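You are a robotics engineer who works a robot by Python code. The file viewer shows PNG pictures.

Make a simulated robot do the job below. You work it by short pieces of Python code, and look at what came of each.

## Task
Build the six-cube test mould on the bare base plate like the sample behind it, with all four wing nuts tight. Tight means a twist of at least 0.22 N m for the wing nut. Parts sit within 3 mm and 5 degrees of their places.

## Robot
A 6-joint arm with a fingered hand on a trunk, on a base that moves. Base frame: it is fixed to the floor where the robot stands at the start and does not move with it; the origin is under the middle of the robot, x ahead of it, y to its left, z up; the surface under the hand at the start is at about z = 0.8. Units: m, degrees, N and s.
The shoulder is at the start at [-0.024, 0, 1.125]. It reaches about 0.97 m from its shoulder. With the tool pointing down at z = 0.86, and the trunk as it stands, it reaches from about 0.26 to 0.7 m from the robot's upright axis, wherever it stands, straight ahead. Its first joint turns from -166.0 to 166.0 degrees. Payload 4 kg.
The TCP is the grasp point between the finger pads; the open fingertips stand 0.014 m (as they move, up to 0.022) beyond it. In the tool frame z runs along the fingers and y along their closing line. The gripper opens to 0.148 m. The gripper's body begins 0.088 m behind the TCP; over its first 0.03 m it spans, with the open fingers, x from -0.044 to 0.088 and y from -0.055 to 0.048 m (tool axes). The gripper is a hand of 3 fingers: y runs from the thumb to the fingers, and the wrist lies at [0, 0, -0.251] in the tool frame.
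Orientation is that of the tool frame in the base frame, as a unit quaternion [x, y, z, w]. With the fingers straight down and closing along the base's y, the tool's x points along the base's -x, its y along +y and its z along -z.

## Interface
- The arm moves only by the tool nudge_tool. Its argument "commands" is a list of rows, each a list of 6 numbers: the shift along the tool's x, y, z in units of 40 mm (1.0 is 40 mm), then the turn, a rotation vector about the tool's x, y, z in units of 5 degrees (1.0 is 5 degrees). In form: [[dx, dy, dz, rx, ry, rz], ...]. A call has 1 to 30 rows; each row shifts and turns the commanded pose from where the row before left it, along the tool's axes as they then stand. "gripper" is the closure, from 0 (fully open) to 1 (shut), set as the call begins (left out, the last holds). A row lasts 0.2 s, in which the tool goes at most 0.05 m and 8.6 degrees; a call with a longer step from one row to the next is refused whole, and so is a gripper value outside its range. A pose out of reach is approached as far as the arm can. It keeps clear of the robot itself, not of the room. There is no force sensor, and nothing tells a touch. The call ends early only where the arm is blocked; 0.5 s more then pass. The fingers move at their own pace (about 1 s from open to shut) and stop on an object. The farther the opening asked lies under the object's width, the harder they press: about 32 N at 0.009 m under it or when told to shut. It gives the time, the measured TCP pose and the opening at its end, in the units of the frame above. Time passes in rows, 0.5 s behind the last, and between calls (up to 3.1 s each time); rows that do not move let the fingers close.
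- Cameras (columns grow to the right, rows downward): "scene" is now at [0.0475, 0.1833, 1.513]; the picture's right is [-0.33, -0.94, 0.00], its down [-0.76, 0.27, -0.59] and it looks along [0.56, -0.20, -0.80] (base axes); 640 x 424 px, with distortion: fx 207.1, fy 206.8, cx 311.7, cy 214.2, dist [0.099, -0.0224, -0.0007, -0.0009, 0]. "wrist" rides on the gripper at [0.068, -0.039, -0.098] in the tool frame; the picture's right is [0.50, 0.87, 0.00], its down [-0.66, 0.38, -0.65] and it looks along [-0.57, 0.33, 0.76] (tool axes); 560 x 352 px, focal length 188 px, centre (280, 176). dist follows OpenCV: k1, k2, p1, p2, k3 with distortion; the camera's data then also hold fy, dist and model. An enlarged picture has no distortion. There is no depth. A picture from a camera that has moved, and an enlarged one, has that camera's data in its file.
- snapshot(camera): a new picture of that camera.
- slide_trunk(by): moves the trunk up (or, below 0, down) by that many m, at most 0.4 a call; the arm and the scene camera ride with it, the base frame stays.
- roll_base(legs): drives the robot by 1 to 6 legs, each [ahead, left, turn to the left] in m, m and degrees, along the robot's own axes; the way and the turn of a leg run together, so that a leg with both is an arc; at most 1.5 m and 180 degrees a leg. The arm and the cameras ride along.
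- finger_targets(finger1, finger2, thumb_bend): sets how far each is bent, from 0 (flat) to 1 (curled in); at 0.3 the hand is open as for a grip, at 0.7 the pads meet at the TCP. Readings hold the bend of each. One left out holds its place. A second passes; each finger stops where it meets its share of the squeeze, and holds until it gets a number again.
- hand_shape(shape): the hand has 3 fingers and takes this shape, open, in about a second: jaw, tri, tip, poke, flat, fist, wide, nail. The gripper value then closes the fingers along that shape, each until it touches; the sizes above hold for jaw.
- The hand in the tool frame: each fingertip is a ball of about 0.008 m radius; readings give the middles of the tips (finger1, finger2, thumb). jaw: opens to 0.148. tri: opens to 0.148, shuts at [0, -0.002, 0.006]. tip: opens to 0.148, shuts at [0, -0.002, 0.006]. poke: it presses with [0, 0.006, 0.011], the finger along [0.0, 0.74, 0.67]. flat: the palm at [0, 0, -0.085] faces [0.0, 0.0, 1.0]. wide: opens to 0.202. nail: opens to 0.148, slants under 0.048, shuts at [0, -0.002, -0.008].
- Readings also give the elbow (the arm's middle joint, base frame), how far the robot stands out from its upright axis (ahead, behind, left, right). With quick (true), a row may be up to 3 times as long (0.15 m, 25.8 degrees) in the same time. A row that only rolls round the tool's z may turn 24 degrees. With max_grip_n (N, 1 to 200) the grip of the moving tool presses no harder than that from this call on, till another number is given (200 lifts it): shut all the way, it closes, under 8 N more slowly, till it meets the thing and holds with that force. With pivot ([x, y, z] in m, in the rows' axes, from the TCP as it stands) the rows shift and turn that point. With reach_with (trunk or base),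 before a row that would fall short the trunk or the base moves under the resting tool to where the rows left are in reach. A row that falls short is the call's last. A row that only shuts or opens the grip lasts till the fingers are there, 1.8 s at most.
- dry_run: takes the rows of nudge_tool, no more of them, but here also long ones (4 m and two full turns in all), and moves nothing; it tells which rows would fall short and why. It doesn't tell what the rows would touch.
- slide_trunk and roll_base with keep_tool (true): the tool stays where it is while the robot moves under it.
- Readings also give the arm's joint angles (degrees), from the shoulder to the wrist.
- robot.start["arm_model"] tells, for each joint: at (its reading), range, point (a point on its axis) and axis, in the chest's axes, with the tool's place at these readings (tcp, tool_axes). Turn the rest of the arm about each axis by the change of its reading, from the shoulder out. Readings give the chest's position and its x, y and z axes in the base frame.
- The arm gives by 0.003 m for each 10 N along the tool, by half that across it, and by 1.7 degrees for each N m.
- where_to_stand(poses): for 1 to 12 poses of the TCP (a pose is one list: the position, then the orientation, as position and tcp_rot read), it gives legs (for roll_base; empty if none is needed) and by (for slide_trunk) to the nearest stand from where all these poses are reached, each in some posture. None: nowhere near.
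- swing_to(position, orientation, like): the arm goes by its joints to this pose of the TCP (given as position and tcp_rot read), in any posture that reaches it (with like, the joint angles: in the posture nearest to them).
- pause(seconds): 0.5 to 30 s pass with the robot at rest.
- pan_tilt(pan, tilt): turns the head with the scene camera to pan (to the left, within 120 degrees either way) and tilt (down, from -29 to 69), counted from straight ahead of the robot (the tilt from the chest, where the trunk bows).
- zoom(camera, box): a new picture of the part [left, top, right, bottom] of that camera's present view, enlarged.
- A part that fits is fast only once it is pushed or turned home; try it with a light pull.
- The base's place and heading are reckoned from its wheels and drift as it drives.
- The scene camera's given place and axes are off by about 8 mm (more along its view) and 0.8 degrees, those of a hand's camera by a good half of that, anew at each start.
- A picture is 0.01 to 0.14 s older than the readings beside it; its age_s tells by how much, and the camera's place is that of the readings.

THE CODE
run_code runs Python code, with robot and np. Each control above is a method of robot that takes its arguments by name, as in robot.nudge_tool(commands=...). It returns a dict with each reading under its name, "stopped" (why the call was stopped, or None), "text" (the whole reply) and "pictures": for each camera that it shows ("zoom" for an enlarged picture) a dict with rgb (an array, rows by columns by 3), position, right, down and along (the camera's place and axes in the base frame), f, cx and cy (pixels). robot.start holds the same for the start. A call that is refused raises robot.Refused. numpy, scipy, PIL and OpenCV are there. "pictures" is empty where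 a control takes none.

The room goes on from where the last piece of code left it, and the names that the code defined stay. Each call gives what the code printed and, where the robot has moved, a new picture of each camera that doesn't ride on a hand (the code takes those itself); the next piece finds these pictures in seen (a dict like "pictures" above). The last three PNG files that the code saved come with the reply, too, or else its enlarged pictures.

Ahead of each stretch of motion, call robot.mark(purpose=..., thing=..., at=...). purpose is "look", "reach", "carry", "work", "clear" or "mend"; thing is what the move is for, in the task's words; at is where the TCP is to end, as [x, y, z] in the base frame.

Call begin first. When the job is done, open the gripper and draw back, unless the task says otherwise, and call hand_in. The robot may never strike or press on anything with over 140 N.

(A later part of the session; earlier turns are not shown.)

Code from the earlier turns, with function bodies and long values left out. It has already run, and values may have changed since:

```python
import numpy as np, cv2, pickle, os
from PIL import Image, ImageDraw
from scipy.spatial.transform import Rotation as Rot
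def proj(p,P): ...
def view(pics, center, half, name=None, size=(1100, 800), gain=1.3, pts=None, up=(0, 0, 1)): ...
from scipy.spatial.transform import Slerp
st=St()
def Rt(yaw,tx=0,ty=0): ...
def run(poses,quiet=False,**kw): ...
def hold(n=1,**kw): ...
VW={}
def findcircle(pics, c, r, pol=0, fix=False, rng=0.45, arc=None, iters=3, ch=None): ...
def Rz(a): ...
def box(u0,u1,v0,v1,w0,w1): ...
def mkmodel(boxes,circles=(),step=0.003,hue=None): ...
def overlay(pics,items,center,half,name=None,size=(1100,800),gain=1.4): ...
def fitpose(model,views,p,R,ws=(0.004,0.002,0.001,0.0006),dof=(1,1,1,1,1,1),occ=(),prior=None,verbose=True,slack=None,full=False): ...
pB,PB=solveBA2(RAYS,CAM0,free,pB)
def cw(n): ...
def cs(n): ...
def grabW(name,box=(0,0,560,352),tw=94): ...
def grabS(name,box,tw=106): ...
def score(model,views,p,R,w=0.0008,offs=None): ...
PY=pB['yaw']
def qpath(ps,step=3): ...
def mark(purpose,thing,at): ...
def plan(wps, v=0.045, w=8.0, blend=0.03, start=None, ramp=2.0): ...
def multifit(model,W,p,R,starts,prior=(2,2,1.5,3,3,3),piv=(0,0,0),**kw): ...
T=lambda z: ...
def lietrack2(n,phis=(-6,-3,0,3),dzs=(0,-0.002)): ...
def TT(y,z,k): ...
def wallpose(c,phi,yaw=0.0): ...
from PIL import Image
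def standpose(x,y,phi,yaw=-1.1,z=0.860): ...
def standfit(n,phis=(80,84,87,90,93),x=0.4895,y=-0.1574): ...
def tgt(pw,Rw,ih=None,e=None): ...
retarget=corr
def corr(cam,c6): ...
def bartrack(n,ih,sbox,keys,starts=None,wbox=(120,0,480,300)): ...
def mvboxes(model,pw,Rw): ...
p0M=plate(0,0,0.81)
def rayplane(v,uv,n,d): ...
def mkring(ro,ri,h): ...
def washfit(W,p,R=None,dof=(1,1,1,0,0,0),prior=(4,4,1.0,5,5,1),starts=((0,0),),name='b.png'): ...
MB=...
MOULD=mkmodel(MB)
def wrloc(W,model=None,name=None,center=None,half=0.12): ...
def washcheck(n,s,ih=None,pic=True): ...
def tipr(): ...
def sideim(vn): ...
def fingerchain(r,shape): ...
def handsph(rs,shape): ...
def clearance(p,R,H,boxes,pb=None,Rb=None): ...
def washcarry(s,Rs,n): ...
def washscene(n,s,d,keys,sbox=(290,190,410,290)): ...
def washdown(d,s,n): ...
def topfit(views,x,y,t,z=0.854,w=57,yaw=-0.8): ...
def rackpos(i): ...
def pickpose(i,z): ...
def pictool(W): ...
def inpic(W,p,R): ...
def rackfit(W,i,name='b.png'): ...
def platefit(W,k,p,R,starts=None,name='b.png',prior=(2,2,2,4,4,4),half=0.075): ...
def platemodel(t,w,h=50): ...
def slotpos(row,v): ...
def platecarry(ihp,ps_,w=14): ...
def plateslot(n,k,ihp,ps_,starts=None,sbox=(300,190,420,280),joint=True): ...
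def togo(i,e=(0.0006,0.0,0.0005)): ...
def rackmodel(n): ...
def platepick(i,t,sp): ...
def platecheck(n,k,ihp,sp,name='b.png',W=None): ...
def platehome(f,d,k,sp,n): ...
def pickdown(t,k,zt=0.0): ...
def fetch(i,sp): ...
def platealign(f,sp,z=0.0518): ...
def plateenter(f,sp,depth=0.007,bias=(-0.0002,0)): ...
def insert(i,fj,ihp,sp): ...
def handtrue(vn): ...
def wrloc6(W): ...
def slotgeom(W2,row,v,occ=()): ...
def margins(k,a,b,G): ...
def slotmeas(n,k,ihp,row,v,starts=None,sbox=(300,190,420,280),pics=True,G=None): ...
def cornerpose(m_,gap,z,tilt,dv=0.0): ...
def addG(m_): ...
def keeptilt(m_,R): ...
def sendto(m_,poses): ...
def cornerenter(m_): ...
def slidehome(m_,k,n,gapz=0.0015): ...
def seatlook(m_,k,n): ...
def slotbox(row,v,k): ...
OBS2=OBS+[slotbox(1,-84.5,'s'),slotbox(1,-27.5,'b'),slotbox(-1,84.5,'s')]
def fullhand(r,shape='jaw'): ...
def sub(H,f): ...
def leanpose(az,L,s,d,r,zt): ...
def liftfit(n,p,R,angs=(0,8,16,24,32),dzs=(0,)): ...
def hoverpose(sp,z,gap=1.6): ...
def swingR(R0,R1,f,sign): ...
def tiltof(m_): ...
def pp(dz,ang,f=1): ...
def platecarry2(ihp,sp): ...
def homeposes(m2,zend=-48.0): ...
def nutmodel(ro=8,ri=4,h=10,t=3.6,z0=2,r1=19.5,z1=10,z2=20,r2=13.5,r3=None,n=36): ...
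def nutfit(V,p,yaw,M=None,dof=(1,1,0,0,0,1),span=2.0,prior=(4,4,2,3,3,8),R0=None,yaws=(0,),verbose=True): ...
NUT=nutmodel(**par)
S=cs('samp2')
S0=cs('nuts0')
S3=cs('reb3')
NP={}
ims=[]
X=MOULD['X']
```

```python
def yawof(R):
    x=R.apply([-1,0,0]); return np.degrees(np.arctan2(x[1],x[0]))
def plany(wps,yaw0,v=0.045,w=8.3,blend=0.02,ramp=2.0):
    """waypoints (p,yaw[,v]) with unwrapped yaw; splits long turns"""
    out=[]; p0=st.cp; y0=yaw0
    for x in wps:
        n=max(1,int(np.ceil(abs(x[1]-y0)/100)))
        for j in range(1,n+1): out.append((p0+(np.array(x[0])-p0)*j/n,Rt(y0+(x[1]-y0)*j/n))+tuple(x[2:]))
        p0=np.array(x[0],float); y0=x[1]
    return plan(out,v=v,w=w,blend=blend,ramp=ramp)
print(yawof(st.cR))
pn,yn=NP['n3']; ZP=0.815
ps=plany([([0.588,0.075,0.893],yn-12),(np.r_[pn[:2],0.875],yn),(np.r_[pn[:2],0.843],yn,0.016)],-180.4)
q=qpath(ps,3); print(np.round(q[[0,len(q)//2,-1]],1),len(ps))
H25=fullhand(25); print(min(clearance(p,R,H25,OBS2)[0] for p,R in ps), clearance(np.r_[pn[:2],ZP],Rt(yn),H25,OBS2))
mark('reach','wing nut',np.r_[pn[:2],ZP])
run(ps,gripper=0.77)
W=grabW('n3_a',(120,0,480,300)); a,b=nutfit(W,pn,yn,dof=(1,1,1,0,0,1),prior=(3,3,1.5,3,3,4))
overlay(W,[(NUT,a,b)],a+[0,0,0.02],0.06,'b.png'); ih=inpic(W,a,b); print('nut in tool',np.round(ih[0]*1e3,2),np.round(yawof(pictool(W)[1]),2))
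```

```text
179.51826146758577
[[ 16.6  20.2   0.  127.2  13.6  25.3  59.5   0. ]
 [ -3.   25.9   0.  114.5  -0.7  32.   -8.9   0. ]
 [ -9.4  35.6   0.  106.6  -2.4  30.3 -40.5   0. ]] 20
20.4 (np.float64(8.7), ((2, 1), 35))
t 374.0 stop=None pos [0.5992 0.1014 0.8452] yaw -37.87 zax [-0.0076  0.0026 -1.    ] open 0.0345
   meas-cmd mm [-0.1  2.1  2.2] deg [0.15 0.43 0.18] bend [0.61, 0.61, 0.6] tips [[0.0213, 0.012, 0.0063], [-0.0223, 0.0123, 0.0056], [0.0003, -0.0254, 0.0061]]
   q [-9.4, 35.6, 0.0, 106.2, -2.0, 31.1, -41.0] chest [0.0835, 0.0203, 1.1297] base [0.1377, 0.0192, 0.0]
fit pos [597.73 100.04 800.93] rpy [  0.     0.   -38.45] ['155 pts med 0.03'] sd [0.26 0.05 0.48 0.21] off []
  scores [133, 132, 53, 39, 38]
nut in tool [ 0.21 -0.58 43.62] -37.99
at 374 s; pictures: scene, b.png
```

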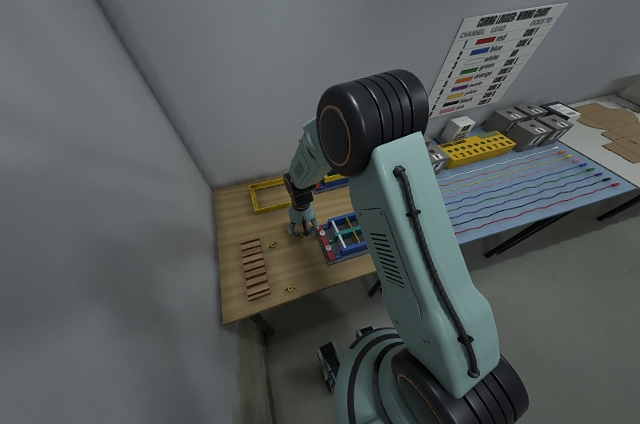

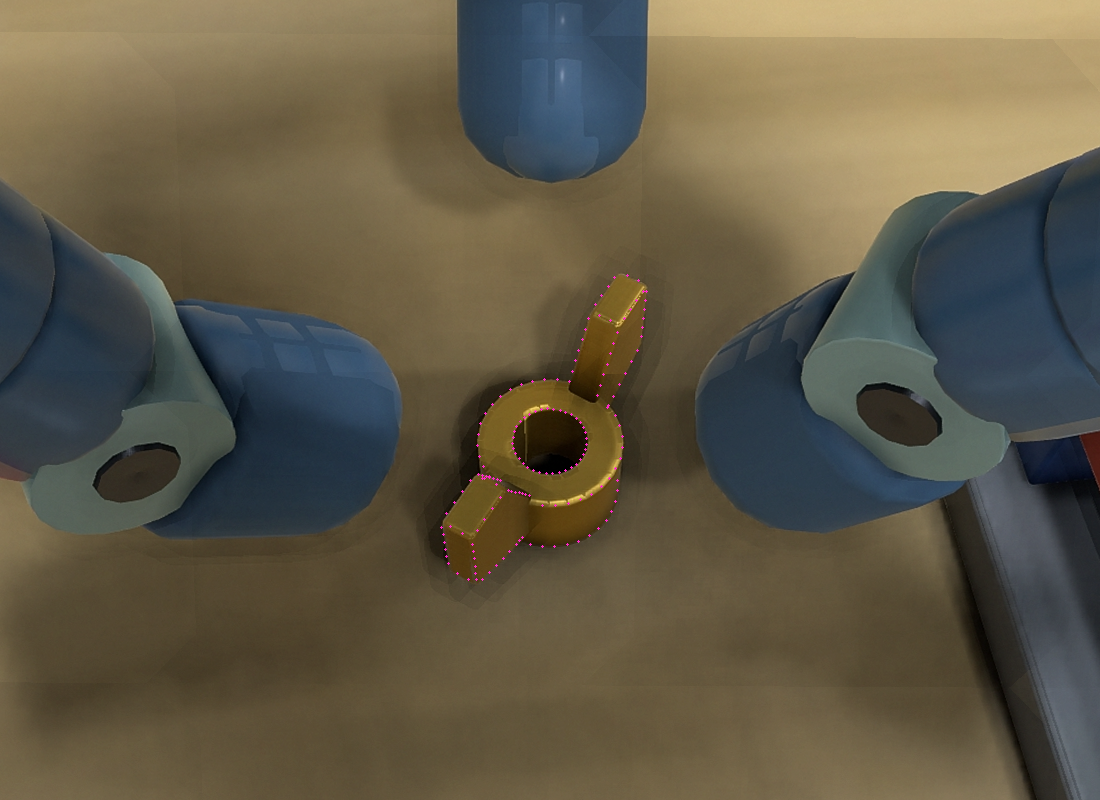

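```python
def nutdown(ih,zt=15.0,g=0.77):
    d=ih[0]*1e3-np.array([0,-0.5,zt]); p0=st.cp.copy(); R0=st.cR; H_=d[2]
    x=ih[1].apply([1,0,0]); dy=(np.degrees(np.arctan2(x[1],x[0]))+90)%180-90; dy=dy if abs(dy)>1 else 0
    R1=R0*Rz(dy)
    run([(p0+R0.apply(np.r_[d[:2]*f,z]/1e3),R1) for f,z in((0.7,4),(1,13),(1,H_-7),(1,H_-2),(1,H_))],quiet=True)
def nutinhand(W,ih0=None,name='b.png',occ=()):
    pt_,Rt_=pictool(W); ih0=ih0 or (np.array([0,-0.001,0.015]),Rot.from_euler('x',180,degrees=True))
    a,b=multifit(NUT,W,pt_+Rt_.apply(ih0[0]),Rt_*ih0[1],[((0,0,0),(0,0,0))]+[((dx,dy,0),(r,0,0)) for dx,dy in((1,1),(-1,1),(1,-1),(-1,-1)) for r in(-5,5)],prior=(2,2,2,8,5,5),piv=(0,0,0.009),occ=occ)
    ih=inpic(W,a,b); ax=-ih[1].apply([0,0,1]); x=ih[1].apply([1,0,0])
    print('nut bottom in tool',np.round(ih[0]*1e3,2),'axis lean (x,y) deg',np.round(np.degrees(ax[:2]),2),'wing angle',round((np.degrees(np.arctan2(x[1],x[0]))+90)%180-90,2))
    if name: overlay(W,[(NUT,a,b)],a+b.apply([0,0,0.008]),0.04,name)
    return ih,a,b
ih=(ih[0]+[0,0,0.0004],ih[1]); nutdown(ih)
hold(2,gripper=1,max_grip_n=10)
mark('carry','wing nut',PB['studLF']+[0,0,0.015])
run([(st.cp+[0,0,z],st.cR) for z in(0.004,0.013,0.024)])
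W=grabW('n3_b',(120,0,480,300)); ihn,a,b=nutinhand(W)
```

```text
t 376.8 stop=None pos [0.5984 0.1004 0.8158] yaw -37.98 zax [-0.005   0.0038 -1.    ] open 0.0143
   meas-cmd mm [-0.6  1.1  1.8] deg [0.22 0.29 0.07] bend [0.67, 0.68, 0.65] tips [[0.0128, 0.0078, 0.0054], [-0.0099, 0.0063, 0.005], [0.0003, -0.0163, 0.0067]]
   q [-9.3, 39.2, 0.0, 105.8, -2.2, 27.9, -40.9] chest [0.0835, 0.0202, 1.1297] base [0.1378, 0.0192, 0.0]
t 377.9 stop=None pos [0.5982 0.1007 0.8394] yaw -37.98 zax [-0.0057  0.0019 -1.    ] open 0.0139
   meas-cmd mm [-0.8  1.4  1.4] deg [0.11 0.33 0.07] bend [0.67, 0.69, 0.65] tips [[0.0113, 0.0069, 0.006], [-0.0099, 0.0063, 0.005], [0.0003, -0.0163, 0.0067]]
   q [-9.4, 36.3, 0.0, 106.3, -2.1, 30.2, -40.9] chest [0.0835, 0.0202, 1.1297] base [0.1377, 0.0192, 0.0]
scores [97, 61, 57, 56, 54, 51, 48, 47, 45]
fit pos [597.21  99.42 823.39] rpy [ -2.3    2.54 133.51] ['151 pts med 0.07'] sd [0.4  0.17 0.51 0.61 0.57 0.35] off []
nut bottom in tool [ 0.79 -1.99 14.45] axis lean (x,y) deg [-3.21  1.95] wing angle 8.63
at 378 s; pictures: scene, b.png
```

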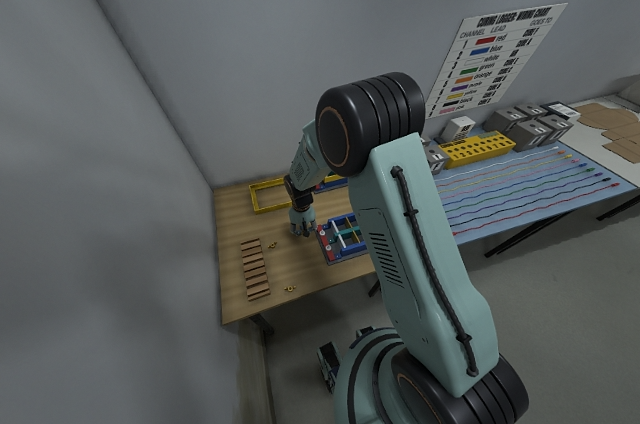

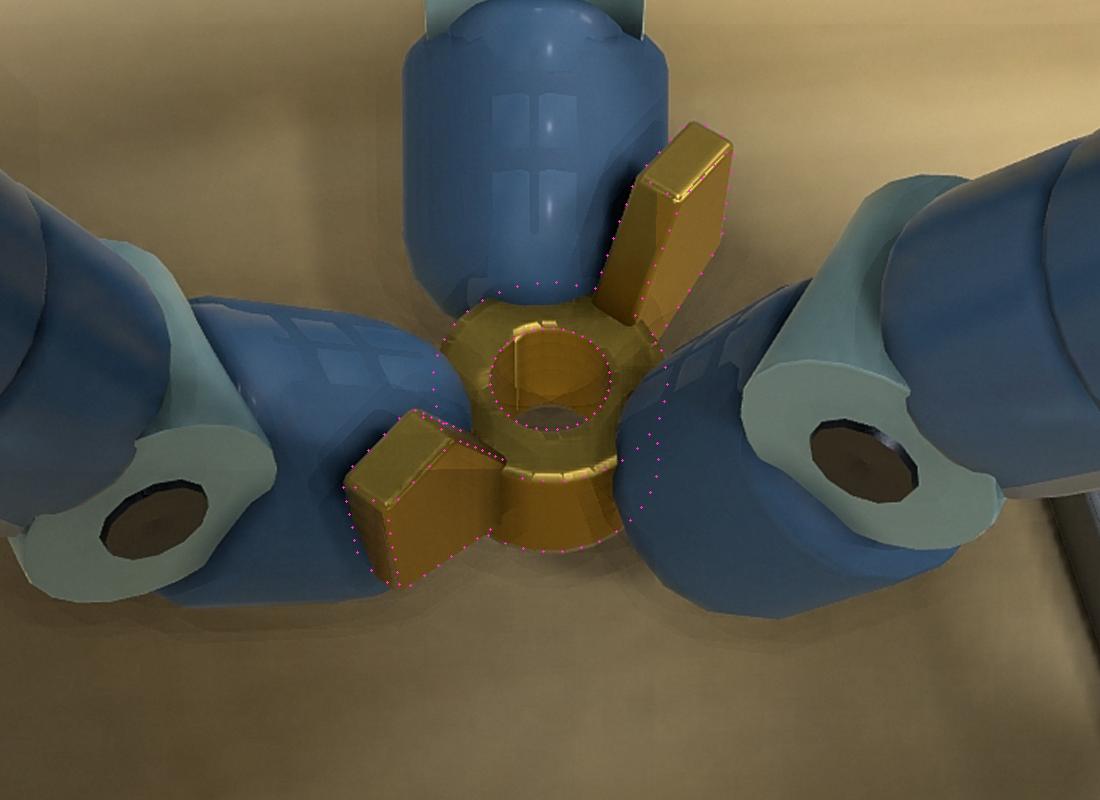

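```python
def nutpose(pb,psi,ihn):
    """tool pose that puts the nut's bottom at pb, axis upright, hand yaw about psi"""
    ax=-ihn[1].apply([0,0,1]); v=np.cross(ax,[0,0,1]); A=Rot.from_rotvec(v/np.linalg.norm(v)*np.arccos(np.clip(ax[2],-1,1))) if np.linalg.norm(v)>1e-9 else Rot.identity()
    R=Rt(psi)*A; return np.array(pb)-R.apply(ihn[0]),R
def nutcarry(s,ihn,psi0,psi1,via=None,e=(0,0.001,0.0012)):
    s=np.array(s)-e; b=st.cp+st.cR.apply(ihn[0]); d=s-b; L=np.linalg.norm(d[:2]); up=np.r_[b[:2]+d[:2]/L*min(0.015,L*0.2),0.858]
    pts=[up]+[np.array(x) for x in (via or [])]+[s+[0,0,0.02]-np.r_[d[:2]/L*0.012,0]]
    cum=np.cumsum([np.linalg.norm(y-x) for x,y in zip([b]+pts[:-1],pts)]); W_=[]; pp,yy=b,psi0
    for p_,c_ in zip(pts,cum):
        y_=psi0+(psi1-psi0)*c_/cum[-1]; n=max(1,int(np.ceil(abs(y_-yy)/90)))
        W_+=[nutpose(pp+(p_-pp)*j/n,yy+(y_-yy)*j/n,ihn) for j in range(1,n+1)]; pp,yy=p_,y_
    W_+=[nutpose(s+[0,0,0.012],psi1,ihn)+(0.02,),nutpose(s+[0,0,0.003],psi1,ihn)+(0.007,)]
    return plan(W_,v=0.044,w=8.3,blend=0.01)
NUTOBS=[]
def nutmeas(n,s,ihn,scene=True,pics=True,sbox=None):
    W2=wrloc6(grabW('w'+n,(60,0,520,330))); ih,a,b=nutinhand(W2,ihn,name=None)
    c,r_=findcircle(W2,np.array(s),0.003,fix=True) if False else (None,None)
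    print('wrist: nut-stud',np.round((a-s)*1e3,2),'tilt',np.round(np.degrees(b.apply([0,0,1])[:2]),2),'wing yaw',round(np.degrees(np.arctan2(*b.apply([1,0,0])[1::-1])),1))
    if pics: overlay(W2,[(NUT,a,b),(STUD,np.array(s),Rz(0))],a+[0,0,0.0],0.04,'b.png',size=(1000,750))
    if scene:
        S=grabS('s'+n,[300,190,420,280]); pm_,_=fitpose(MOULD,[S],p0M,Rz(PY),ws=(0.0015,0.001,0.0006),dof=(1,1,0,0,0,0),verbose=False); S=[dict(q,position=q['position']-(pm_-p0M)) for q in S]
        if pics: overlay(S,[(NUT,a,b),(STUD,np.array(s),Rz(0))],a+[0,0,0.0],0.04,'a.png',size=(900,650))
    return dict(f=(a,b),ih=ih,W=W2)
STUD=mkmodel([box(-2.8,2.8,-2.8,2.8,-25,-0.3)],circles=[(0,0,0,3.0),(0,0,-2,4.0)]); kk=np.hypot(STUD['X'][:,0],STUD['X'][:,1])<0.00401; kk&=np.isin(np.round(STUD['X'][:,2]*1e3,2),(0,-2)); STUD=dict(STUD,X=STUD['X'][kk],T=STUD['T'][kk])
s=PB['studLF'].copy(); psi=72.0
ps=nutcarry(s,ihn,-38.0,psi); q=qpath(ps,2); print(np.round(q[-1],1),q[:,-1].max(),len(ps))
H14=fullhand(15); print([clearance(p,R,H14,OBS2)[0] for p,R in ps])
run(ps)
mn=nutmeas('n3_c',s,ihn)
```

```text
[  -4.1   27.6    0.   116.8   -9.2   27.7 -149.8    0. ] 4.167934884011215e-12 17
[np.float64(21.2), np.float64(22.3), np.float64(25.3), np.float64(29.1), np.float64(33.0), np.float64(35.1), np.float64(35.5), np.float64(33.5), np.float64(31.1), np.float64(28.5), np.float64(23.9), np.float64(20.3), np.float64(18.8), np.float64(19.6), np.float64(13.8), np.float64(8.2), np.float64(6.7)]
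t 381.8 stop=None pos [0.5603 0.0373 0.8745] yaw 71.83 zax [ 0.0082 -0.0657 -0.9978] open 0.0132
   meas-cmd mm [0.  2.6 2.3] deg [-0.11  0.38 -0.14] bend [0.67, 0.68, 0.65] tips [[0.0126, 0.0073, 0.0057], [-0.0092, 0.0056, 0.0068], [0.0003, -0.0163, 0.0067]]
   q [-4.3, 27.4, 0.0, 116.6, -9.1, 28.4, -149.5] chest [0.0835, 0.0202, 1.1297] base [0.1377, 0.0192, 0.0]
scores [118, 117, 114, 113, 111, 108, 108, 101, 101]
fit pos [562.27  31.27 860.59] rpy [   1.37   -3.05 -114.51] ['151 pts med 0.06'] sd [0.12 0.35 0.51 0.42 0.53 0.26] off []
nut bottom in tool [ 1.29 -2.13 14.76] axis lean (x,y) deg [-0.11  0.66] wing angle 6.25
wrist: nut-stud [ 0.15 -2.17  4.54] tilt [0.01 3.34] wing yaw -114.5
at 382 s; pictures: scene, b.png, a.png
```

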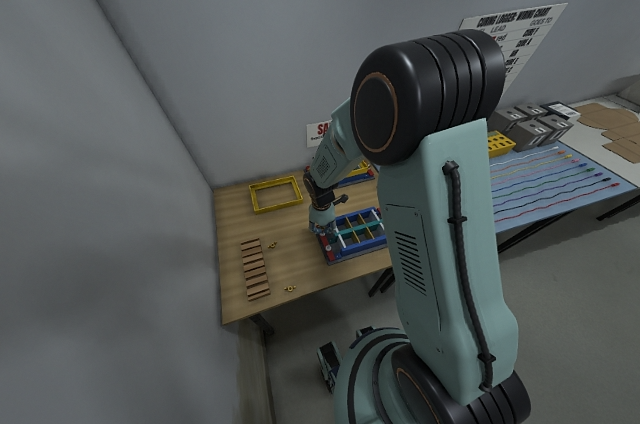

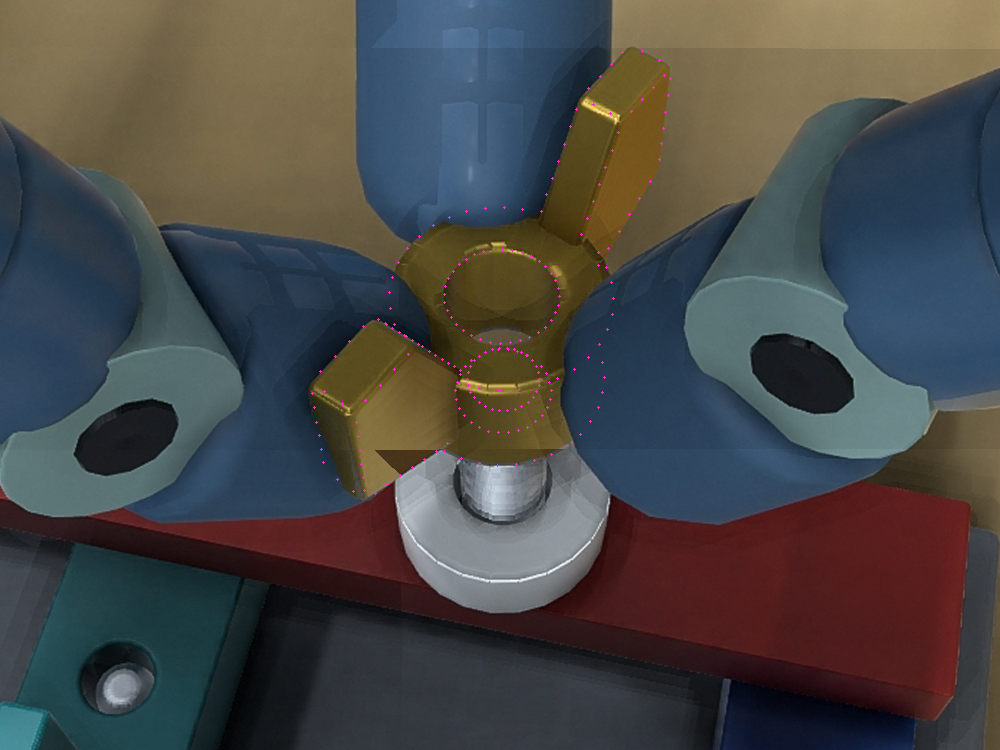

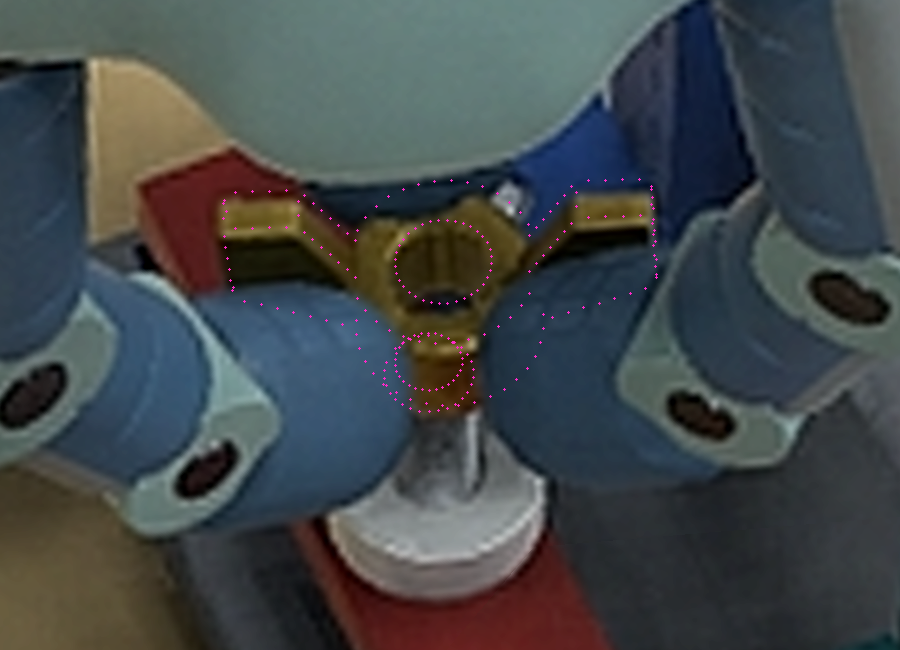

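```python
def regS(n):
    S=cs('s'+n); pm_,_=fitpose(MOULD,[S],p0M,Rz(PY),ws=(0.0015,0.001,0.0006),dof=(1,1,0,0,0,0),verbose=False); return [dict(q,position=q['position']-(pm_-p0M)) for q in S]
def fingerocc(W2,rd_=None):
    """boxes that stand for the three distal links, in the tool frame"""
    pt_,Rt_=pictool(W2); out=[]
    for t in (rd_ or st.r)['fingertips']:
        t=np.array(t); az=np.degrees(np.arctan2(t[1],t[0])); az=min((30,150,-90),key=lambda x:abs((x-az+180)%360-180))
        Rf=Rt_*Rz(az)*Rot.from_euler('y',-29,degrees=True)
        out.append(([box(-6.5,7,-8.5,8.5,-30,1),box(-4.5,4.5,-5.5,5.5,1,5.5)],pt_+Rt_.apply(t),Rf))
    return out
def nutjoint(n,s,a,b,W2,pics=True,dof=(1,1,1,1,1,1)):
    S=regS(n); occ=fingerocc(W2,VW['w'+n]['r'] if 'fingertips' in VW['w'+n]['r'] else None)
    a1,b1=fitpose(NUT,[W2],a,b,ws=(0.001,0.0006,0.0004),prior=(2,2,2,3,3,3),occ=occ,dof=dof,verbose=False)
    a2,b2,o2=fitpose(NUT,[W2,S],a1,b1,slack=[0.15,0],ws=(0.001,0.0008,0.0006,0.0004),full=True,prior=(2,2,2,2,2,2),occ=occ,dof=dof,verbose=False)
    for nm,(x,y) in(('wrist',(a1,b1)),('joint',(a2,b2))): print(nm,'nut-stud',np.round((x-s)*1e3,2),'tilt',np.round(np.degrees(y.apply([0,0,1])[:2]),2),'wing yaw',round(np.degrees(np.arctan2(*y.apply([1,0,0])[1::-1])),1),'scores',score(NUT,[W2],x,y),score(NUT,[S],x,y))
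    if pics: overlay(S,[(NUT,a2,b2)],a2,0.04,'a.png',size=(900,650)); overlay(W2,[(NUT,a2,b2)],a2,0.04,'b.png',size=(1000,750))
    return a2,b2
a,b=nutjoint('n3_c',s,*mn['f'],mn['W']); print(np.round(inpic(mn['W'],a,b)[0]*1e3,2))
```

```text
wrist nut-stud [ 0.15 -2.22  4.66] tilt [0.08 3.3 ] wing yaw -114.5 scores 113 26
joint nut-stud [ 0.07 -1.66  3.62] tilt [-0.7   3.29] wing yaw -114.9 scores 101 91
[ 0.78 -1.86 15.65]
at 382 s; pictures: a.png, b.png
```

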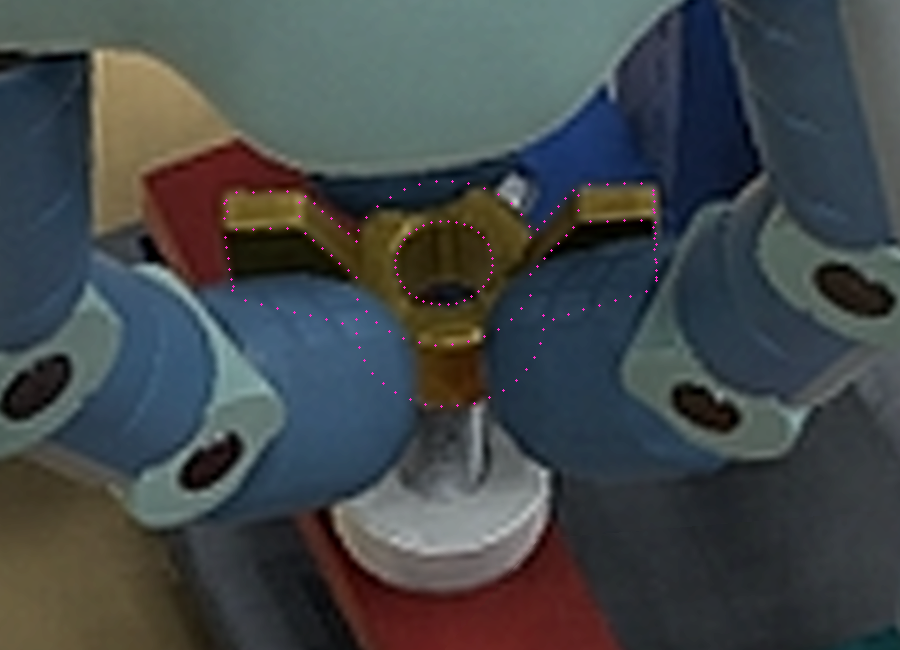

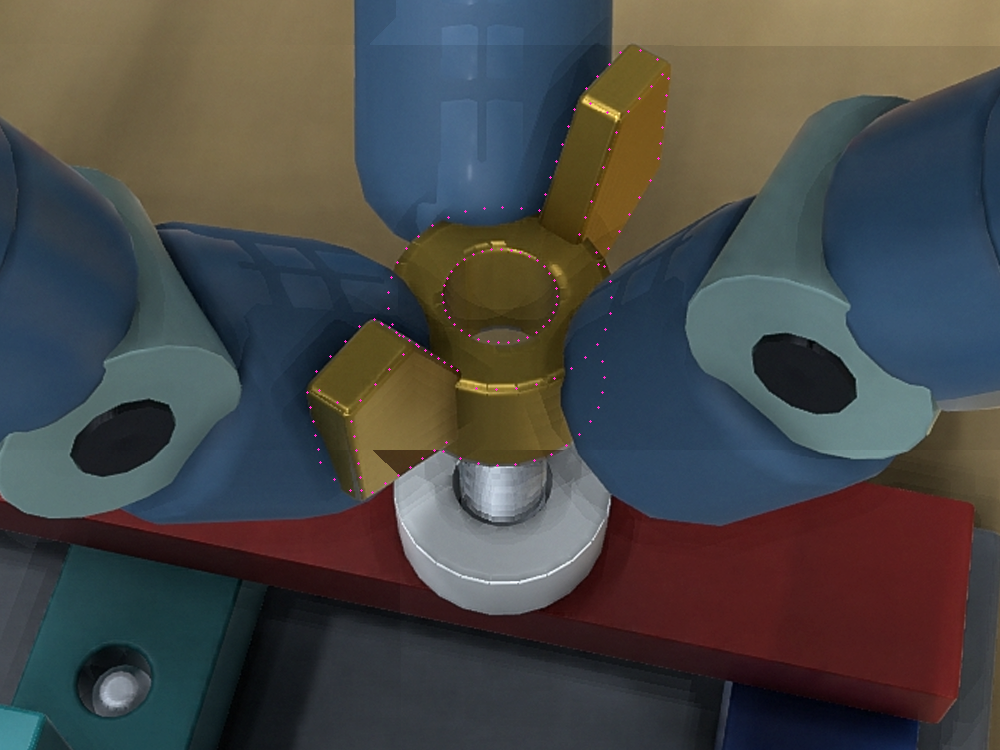

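```python
ihn=inpic(mn['W'],a,b)
def nutto(a,b,pw,upright=True):
    ax=b.apply([0,0,1]); v=np.cross(ax,[0,0,1]); A=Rot.from_rotvec(v) if upright else Rot.identity()
    return retarget(a,b,np.array(pw),A*b)
p1,R1=nutto(a,b,s+[0,0,0.001]); print('hand lean',np.round(np.degrees(R1.apply([0,0,1])[:2]),2))
R2=Rt(yawof(R1)); p2=p1+R1.apply(ihn[0])-R2.apply(ihn[0])
run([((st.cp+p2)/2+[0,0,0.0005],Slerp([0,1],Rot.concatenate([st.cR,R2]))(0.6)),(p2,R2)])
mn=nutmeas('n3_d',s,ihn,pics=False); a,b=nutjoint('n3_d',s,*mn['f'],mn['W']); ihn=inpic(mn['W'],a,b); print(np.round(ihn[0]*1e3,2))
```

```text
hand lean [ 0.16 -0.37]
t 382.6 stop=None pos [0.5611 0.0383 0.8712] yaw 71.81 zax [ 0.  0. -1.] open 0.0132
   meas-cmd mm [0.7 2.9 1.3] deg [ 0.    0.   -0.19] bend [0.67, 0.68, 0.65] tips [[0.0126, 0.0073, 0.0057], [-0.0092, 0.0056, 0.0068], [0.0003, -0.0163, 0.0067]]
   q [-2.3, 28.0, 0.0, 116.0, -0.7, 28.4, -158.9] chest [0.0836, 0.0202, 1.1297] base [0.1378, 0.0192, 0.0]
scores [115, 113, 112, 112, 110, 108, 106, 103, 100]
fit pos [563.46  32.86 857.55] rpy [  -0.58    0.08 -114.58] ['153 pts med 0.08'] sd [0.12 0.4  0.52 0.49 0.52 0.28] off []
nut bottom in tool [ 1.35 -2.16 14.75] axis lean (x,y) deg [-0.09  0.58] wing angle 6.35
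wrist: nut-stud [ 1.34 -0.58  1.5 ] tilt [ 0.49 -0.31] wing yaw -114.6
wrist nut-stud [ 1.35 -0.7   1.75] tilt [ 0.67 -0.43] wing yaw -114.5 scores 111 26
joint nut-stud [1.18 0.   0.54] tilt [-0.07 -0.66] wing yaw -115.0 scores 84 99
[ 0.85 -1.82 15.71]
at 383 s; pictures: scene, a.png, b.png
```

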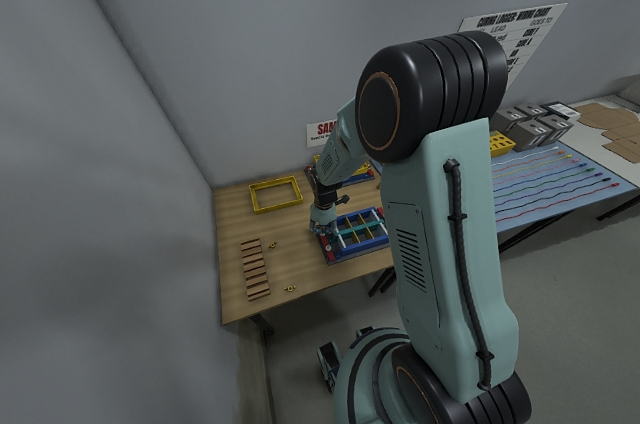

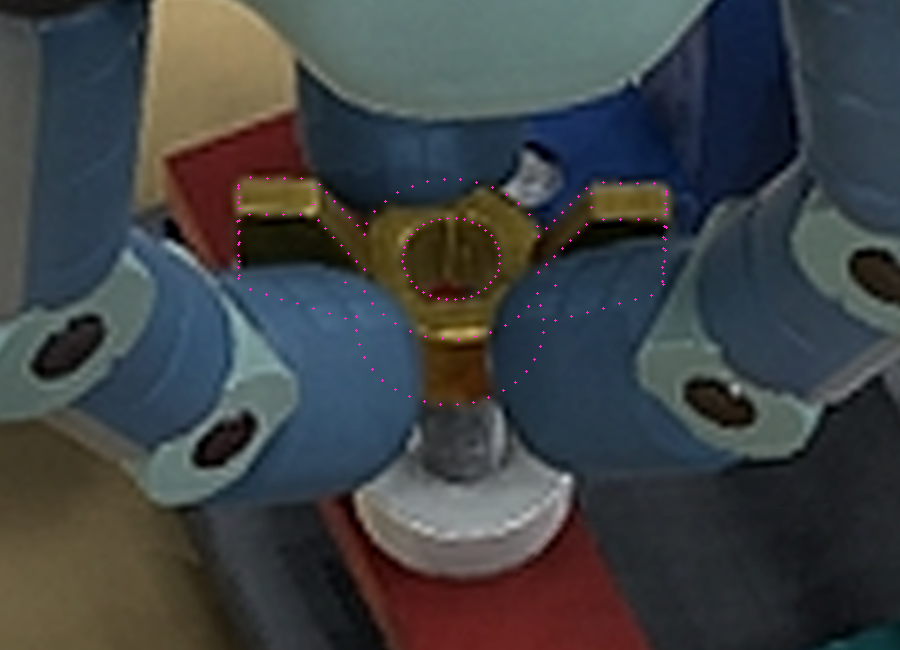

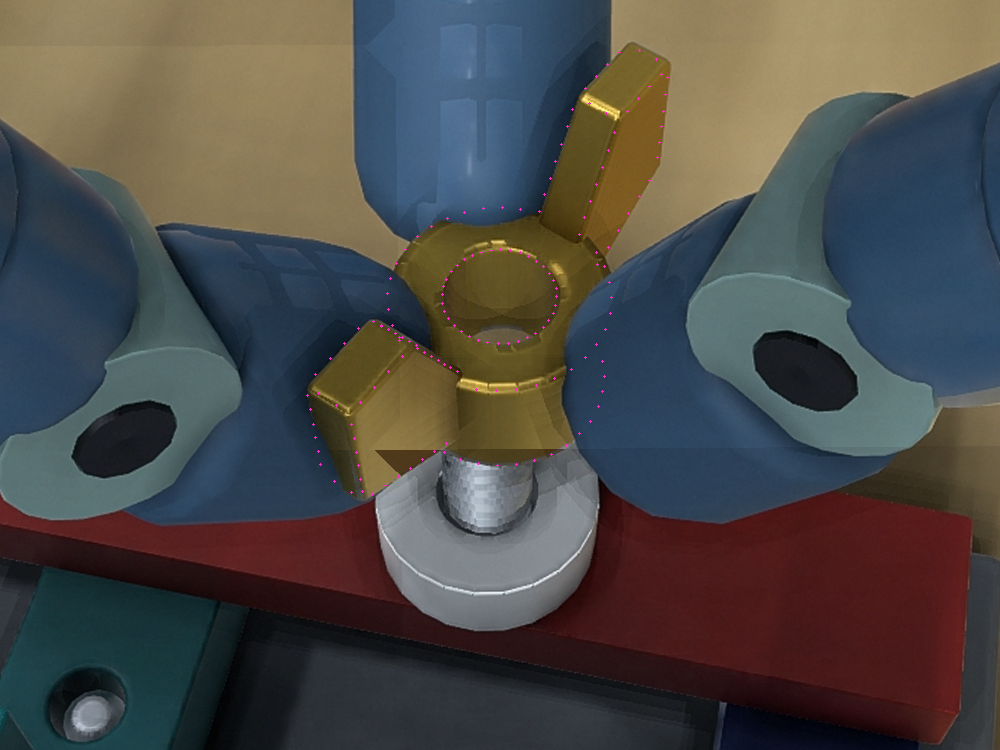

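```python
p0=st.cp.copy(); lat=np.array([-0.0013,0.0003,0])
run([(p0+lat*f+[0,0,-z/1e3],st.cR) for f,z in((1,0.2),(1,1.5),(1,3.2),(1,5))])
mn=nutmeas('n3_e',s,ihn,pics=False); a,b=nutjoint('n3_e',s,*mn['f'],mn['W']); ih2=inpic(mn['W'],a,b); print(np.round(ih2[0]*1e3,2))
```

```text
t 383.7 stop=None pos [0.559  0.0367 0.8664] yaw 71.81 zax [ 0.  0. -1.] open 0.0132
   meas-cmd mm [-0.1  1.   1.5] deg [ 0.    0.   -0.19] bend [0.67, 0.68, 0.65] tips [[0.0126, 0.0073, 0.0057], [-0.0092, 0.0056, 0.0068], [0.0003, -0.0163, 0.0067]]
   q [-2.3, 28.5, 0.0, 116.3, -0.7, 27.7, -158.9] chest [0.0836, 0.0202, 1.1297] base [0.1378, 0.0192, 0.0]
scores [124, 120, 120, 119, 118, 117, 115, 113, 111]
fit pos [561.84  32.38 852.48] rpy [  -0.41    0.07 -114.63] ['153 pts med 0.07'] sd [0.12 0.39 0.51 0.45 0.52 0.28] off []
nut bottom in tool [ 1.25 -2.12 14.97] axis lean (x,y) deg [0.01 0.37] wing angle 6.39
wrist: nut-stud [-0.28 -1.07 -3.57] tilt [ 0.35 -0.23] wing yaw -114.6
wrist nut-stud [-0.24 -1.2  -3.33] tilt [ 0.29 -0.19] wing yaw -114.6 scores 111 39
joint nut-stud [-0.44 -0.54 -4.42] tilt [-0.09 -0.73] wing yaw -115.0 scores 97 97
[ 0.81 -1.81 15.82]
at 384 s; pictures: scene, a.png, b.png
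```

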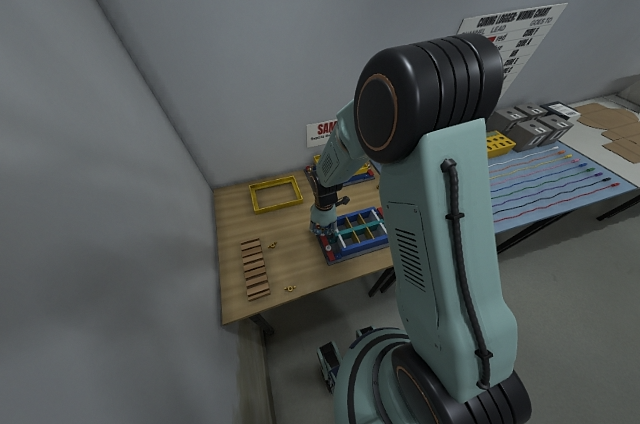

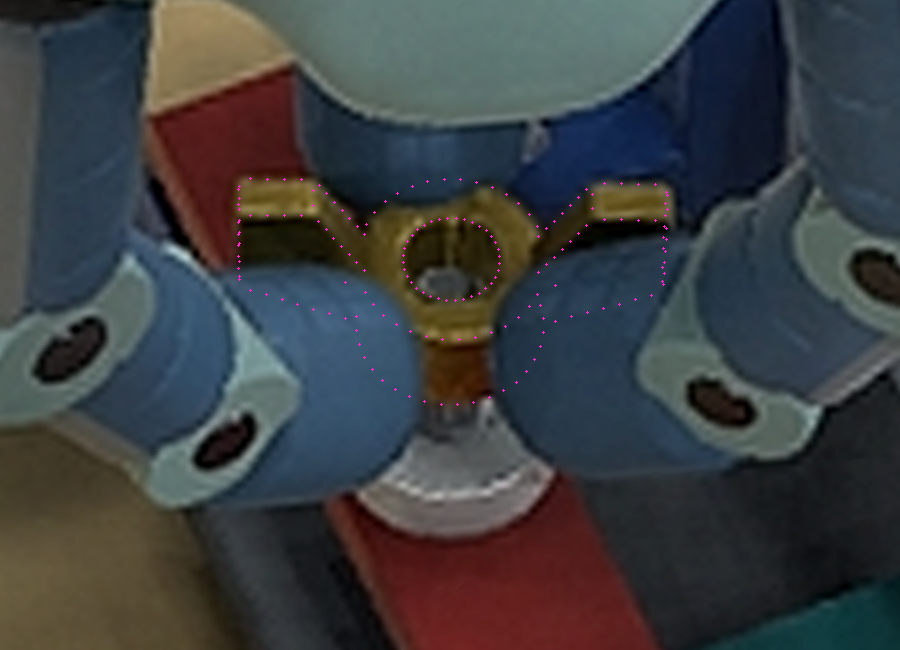

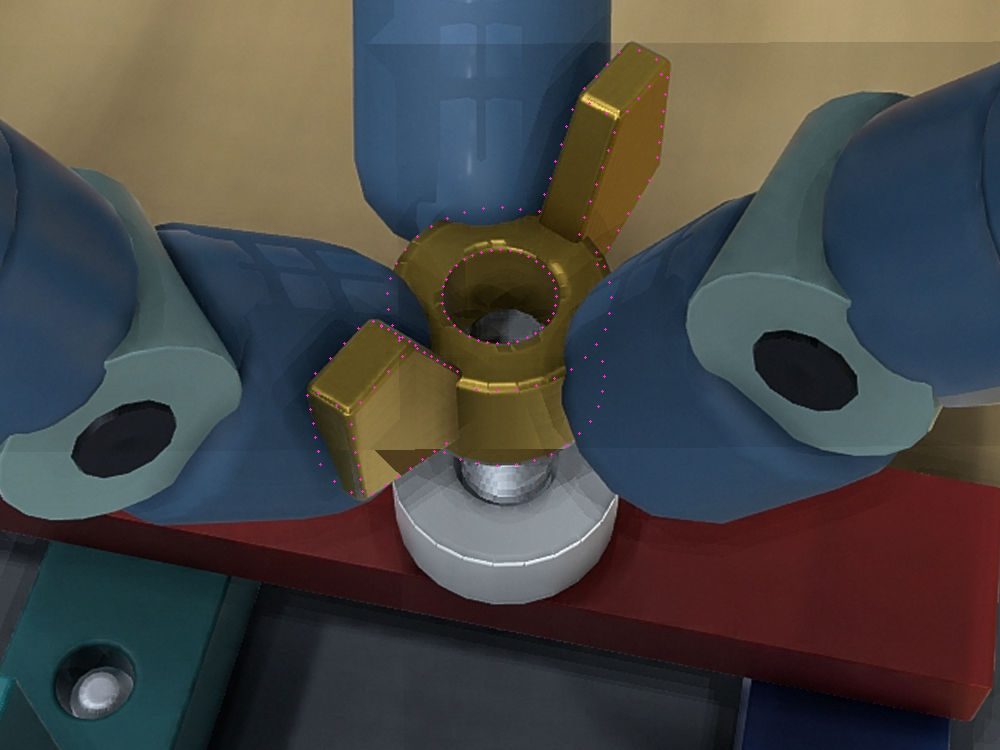

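```python
p0=st.cp.copy(); lat=np.array([0.0003,0.0005,0])
run([(p0+lat*f+[0,0,-z/1e3],st.cR) for f,z in((1,1.5),(1,3.3),(1,5))])
mn=nutmeas('n3_f',s,ihn,pics=False); a,b=nutjoint('n3_f',s,*mn['f'],mn['W']); ih2=inpic(mn['W'],a,b); print(np.round(ih2[0]*1e3,2))
```

```text
t 384.6 stop=None pos [0.5579 0.0374 0.8611] yaw 71.81 zax [ 0.  0. -1.] open 0.0132
   meas-cmd mm [-1.5  1.2  1.2] deg [ 0.    0.   -0.19] bend [0.67, 0.68, 0.65] tips [[0.0126, 0.0073, 0.0057], [-0.0092, 0.0056, 0.0068], [0.0003, -0.0163, 0.0067]]
   q [-2.3, 29.1, 0.0, 116.3, -0.8, 27.0, -158.9] chest [0.0836, 0.0202, 1.1297] base [0.1378, 0.0192, 0.0]
scores [110, 108, 106, 105, 104, 104, 104, 102, 101]
fit pos [561.98  32.38 847.75] rpy [  -0.19    0.1  -114.56] ['152 pts med 0.07'] sd [0.12 0.41 0.53 0.46 0.54 0.28] off []
nut bottom in tool [ 1.29 -2.19 14.87] axis lean (x,y) deg [0.05 0.2 ] wing angle 6.33
wrist: nut-stud [-0.14 -1.06 -8.3 ] tilt [ 0.13 -0.17] wing yaw -114.6
wrist nut-stud [-0.11 -1.21 -8.08] tilt [ 0.07 -0.07] wing yaw -114.6 scores 96 31
joint nut-stud [-0.27 -0.54 -9.13] tilt [-0.35 -0.57] wing yaw -114.9 scores 82 87
[ 0.84 -1.9  15.71]
at 385 s; pictures: scene, a.png, b.png
```

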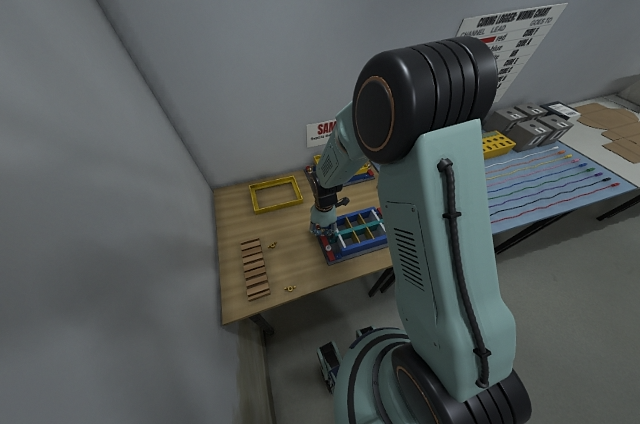

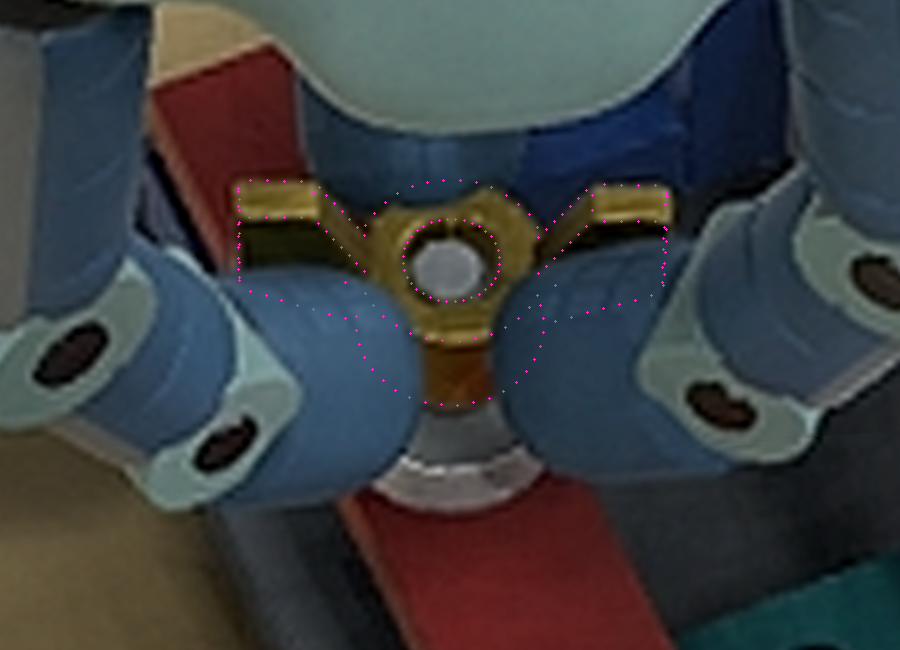

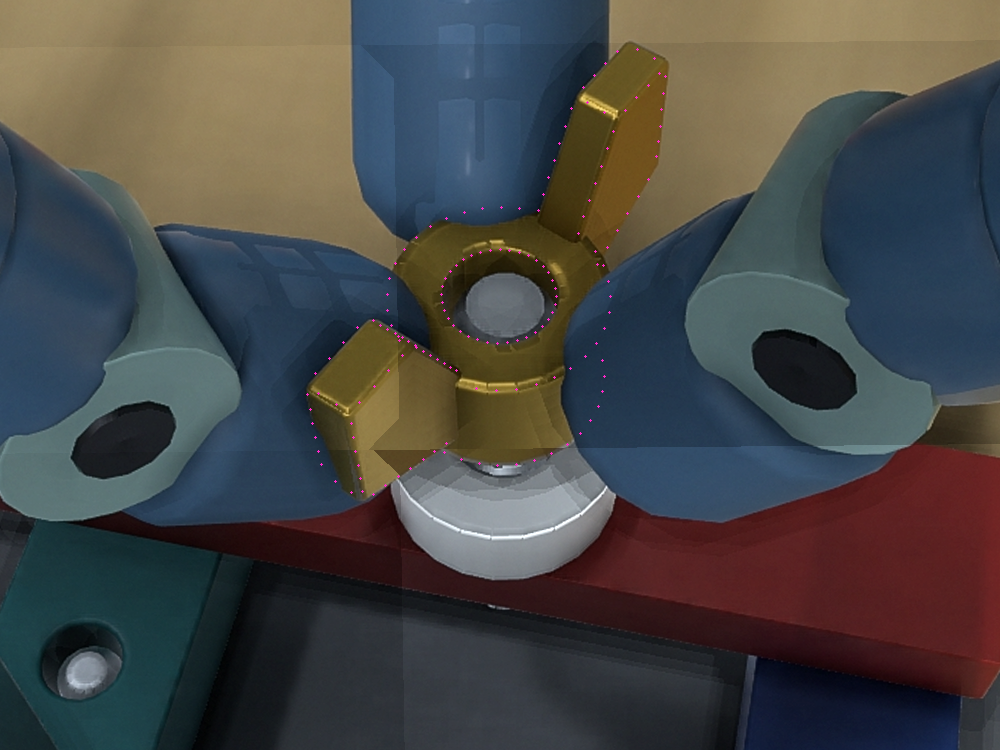

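```python
p0=st.cp.copy(); lat=np.array([0.0001,0.0005,0])
run([(p0+lat*f+[0,0,-z/1e3],st.cR) for f,z in((1,2),(1,4),(1,5.7),(1,7))])
mn=nutmeas('n3_g',s,ihn,pics=False); a,b=nutjoint('n3_g',s,*mn['f'],mn['W']); ih2=inpic(mn['W'],a,b); print(np.round(ih2[0]*1e3,2))
```

```text
t 385.7 stop=None pos [0.559  0.0373 0.8556] yaw 71.81 zax [ 0.0012 -0.0016 -1.    ] open 0.0140
   meas-cmd mm [-0.5  0.6  2.7] deg [-0.09 -0.07 -0.19] bend [0.67, 0.69, 0.65] tips [[0.0126, 0.0073, 0.0057], [-0.0089, 0.0059, 0.0051], [-0.0003, -0.0147, 0.0049]]
   q [-2.4, 29.9, 0.0, 116.1, -1.0, 26.4, -158.4] chest [0.0831, 0.0198, 1.1298] base [0.1377, 0.0192, 0.0]
scores [103, 102, 98, 97, 88, 87, 84, 82, 39]
fit pos [562.28  32.95 843.53] rpy [   0.13   -0.4  -114.67] ['153 pts med 0.08'] sd [0.13 0.43 0.55 0.46 0.54 0.28] off []
nut bottom in tool [ 1.58 -1.95 14.12] axis lean (x,y) deg [0.46 0.03] wing angle 6.38
wrist: nut-stud [  0.16  -0.49 -12.52] tilt [0.05 0.42] wing yaw -114.7
wrist nut-stud [  0.17  -0.68 -12.21] tilt [0.14 0.42] wing yaw -114.6 scores 109 31
joint nut-stud [ -0.01  -0.19 -13.  ] tilt [-0.09  0.08] wing yaw -114.9 scores 90 92
[ 1.35 -1.7  14.6 ]
at 386 s; pictures: scene, a.png, b.png
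```

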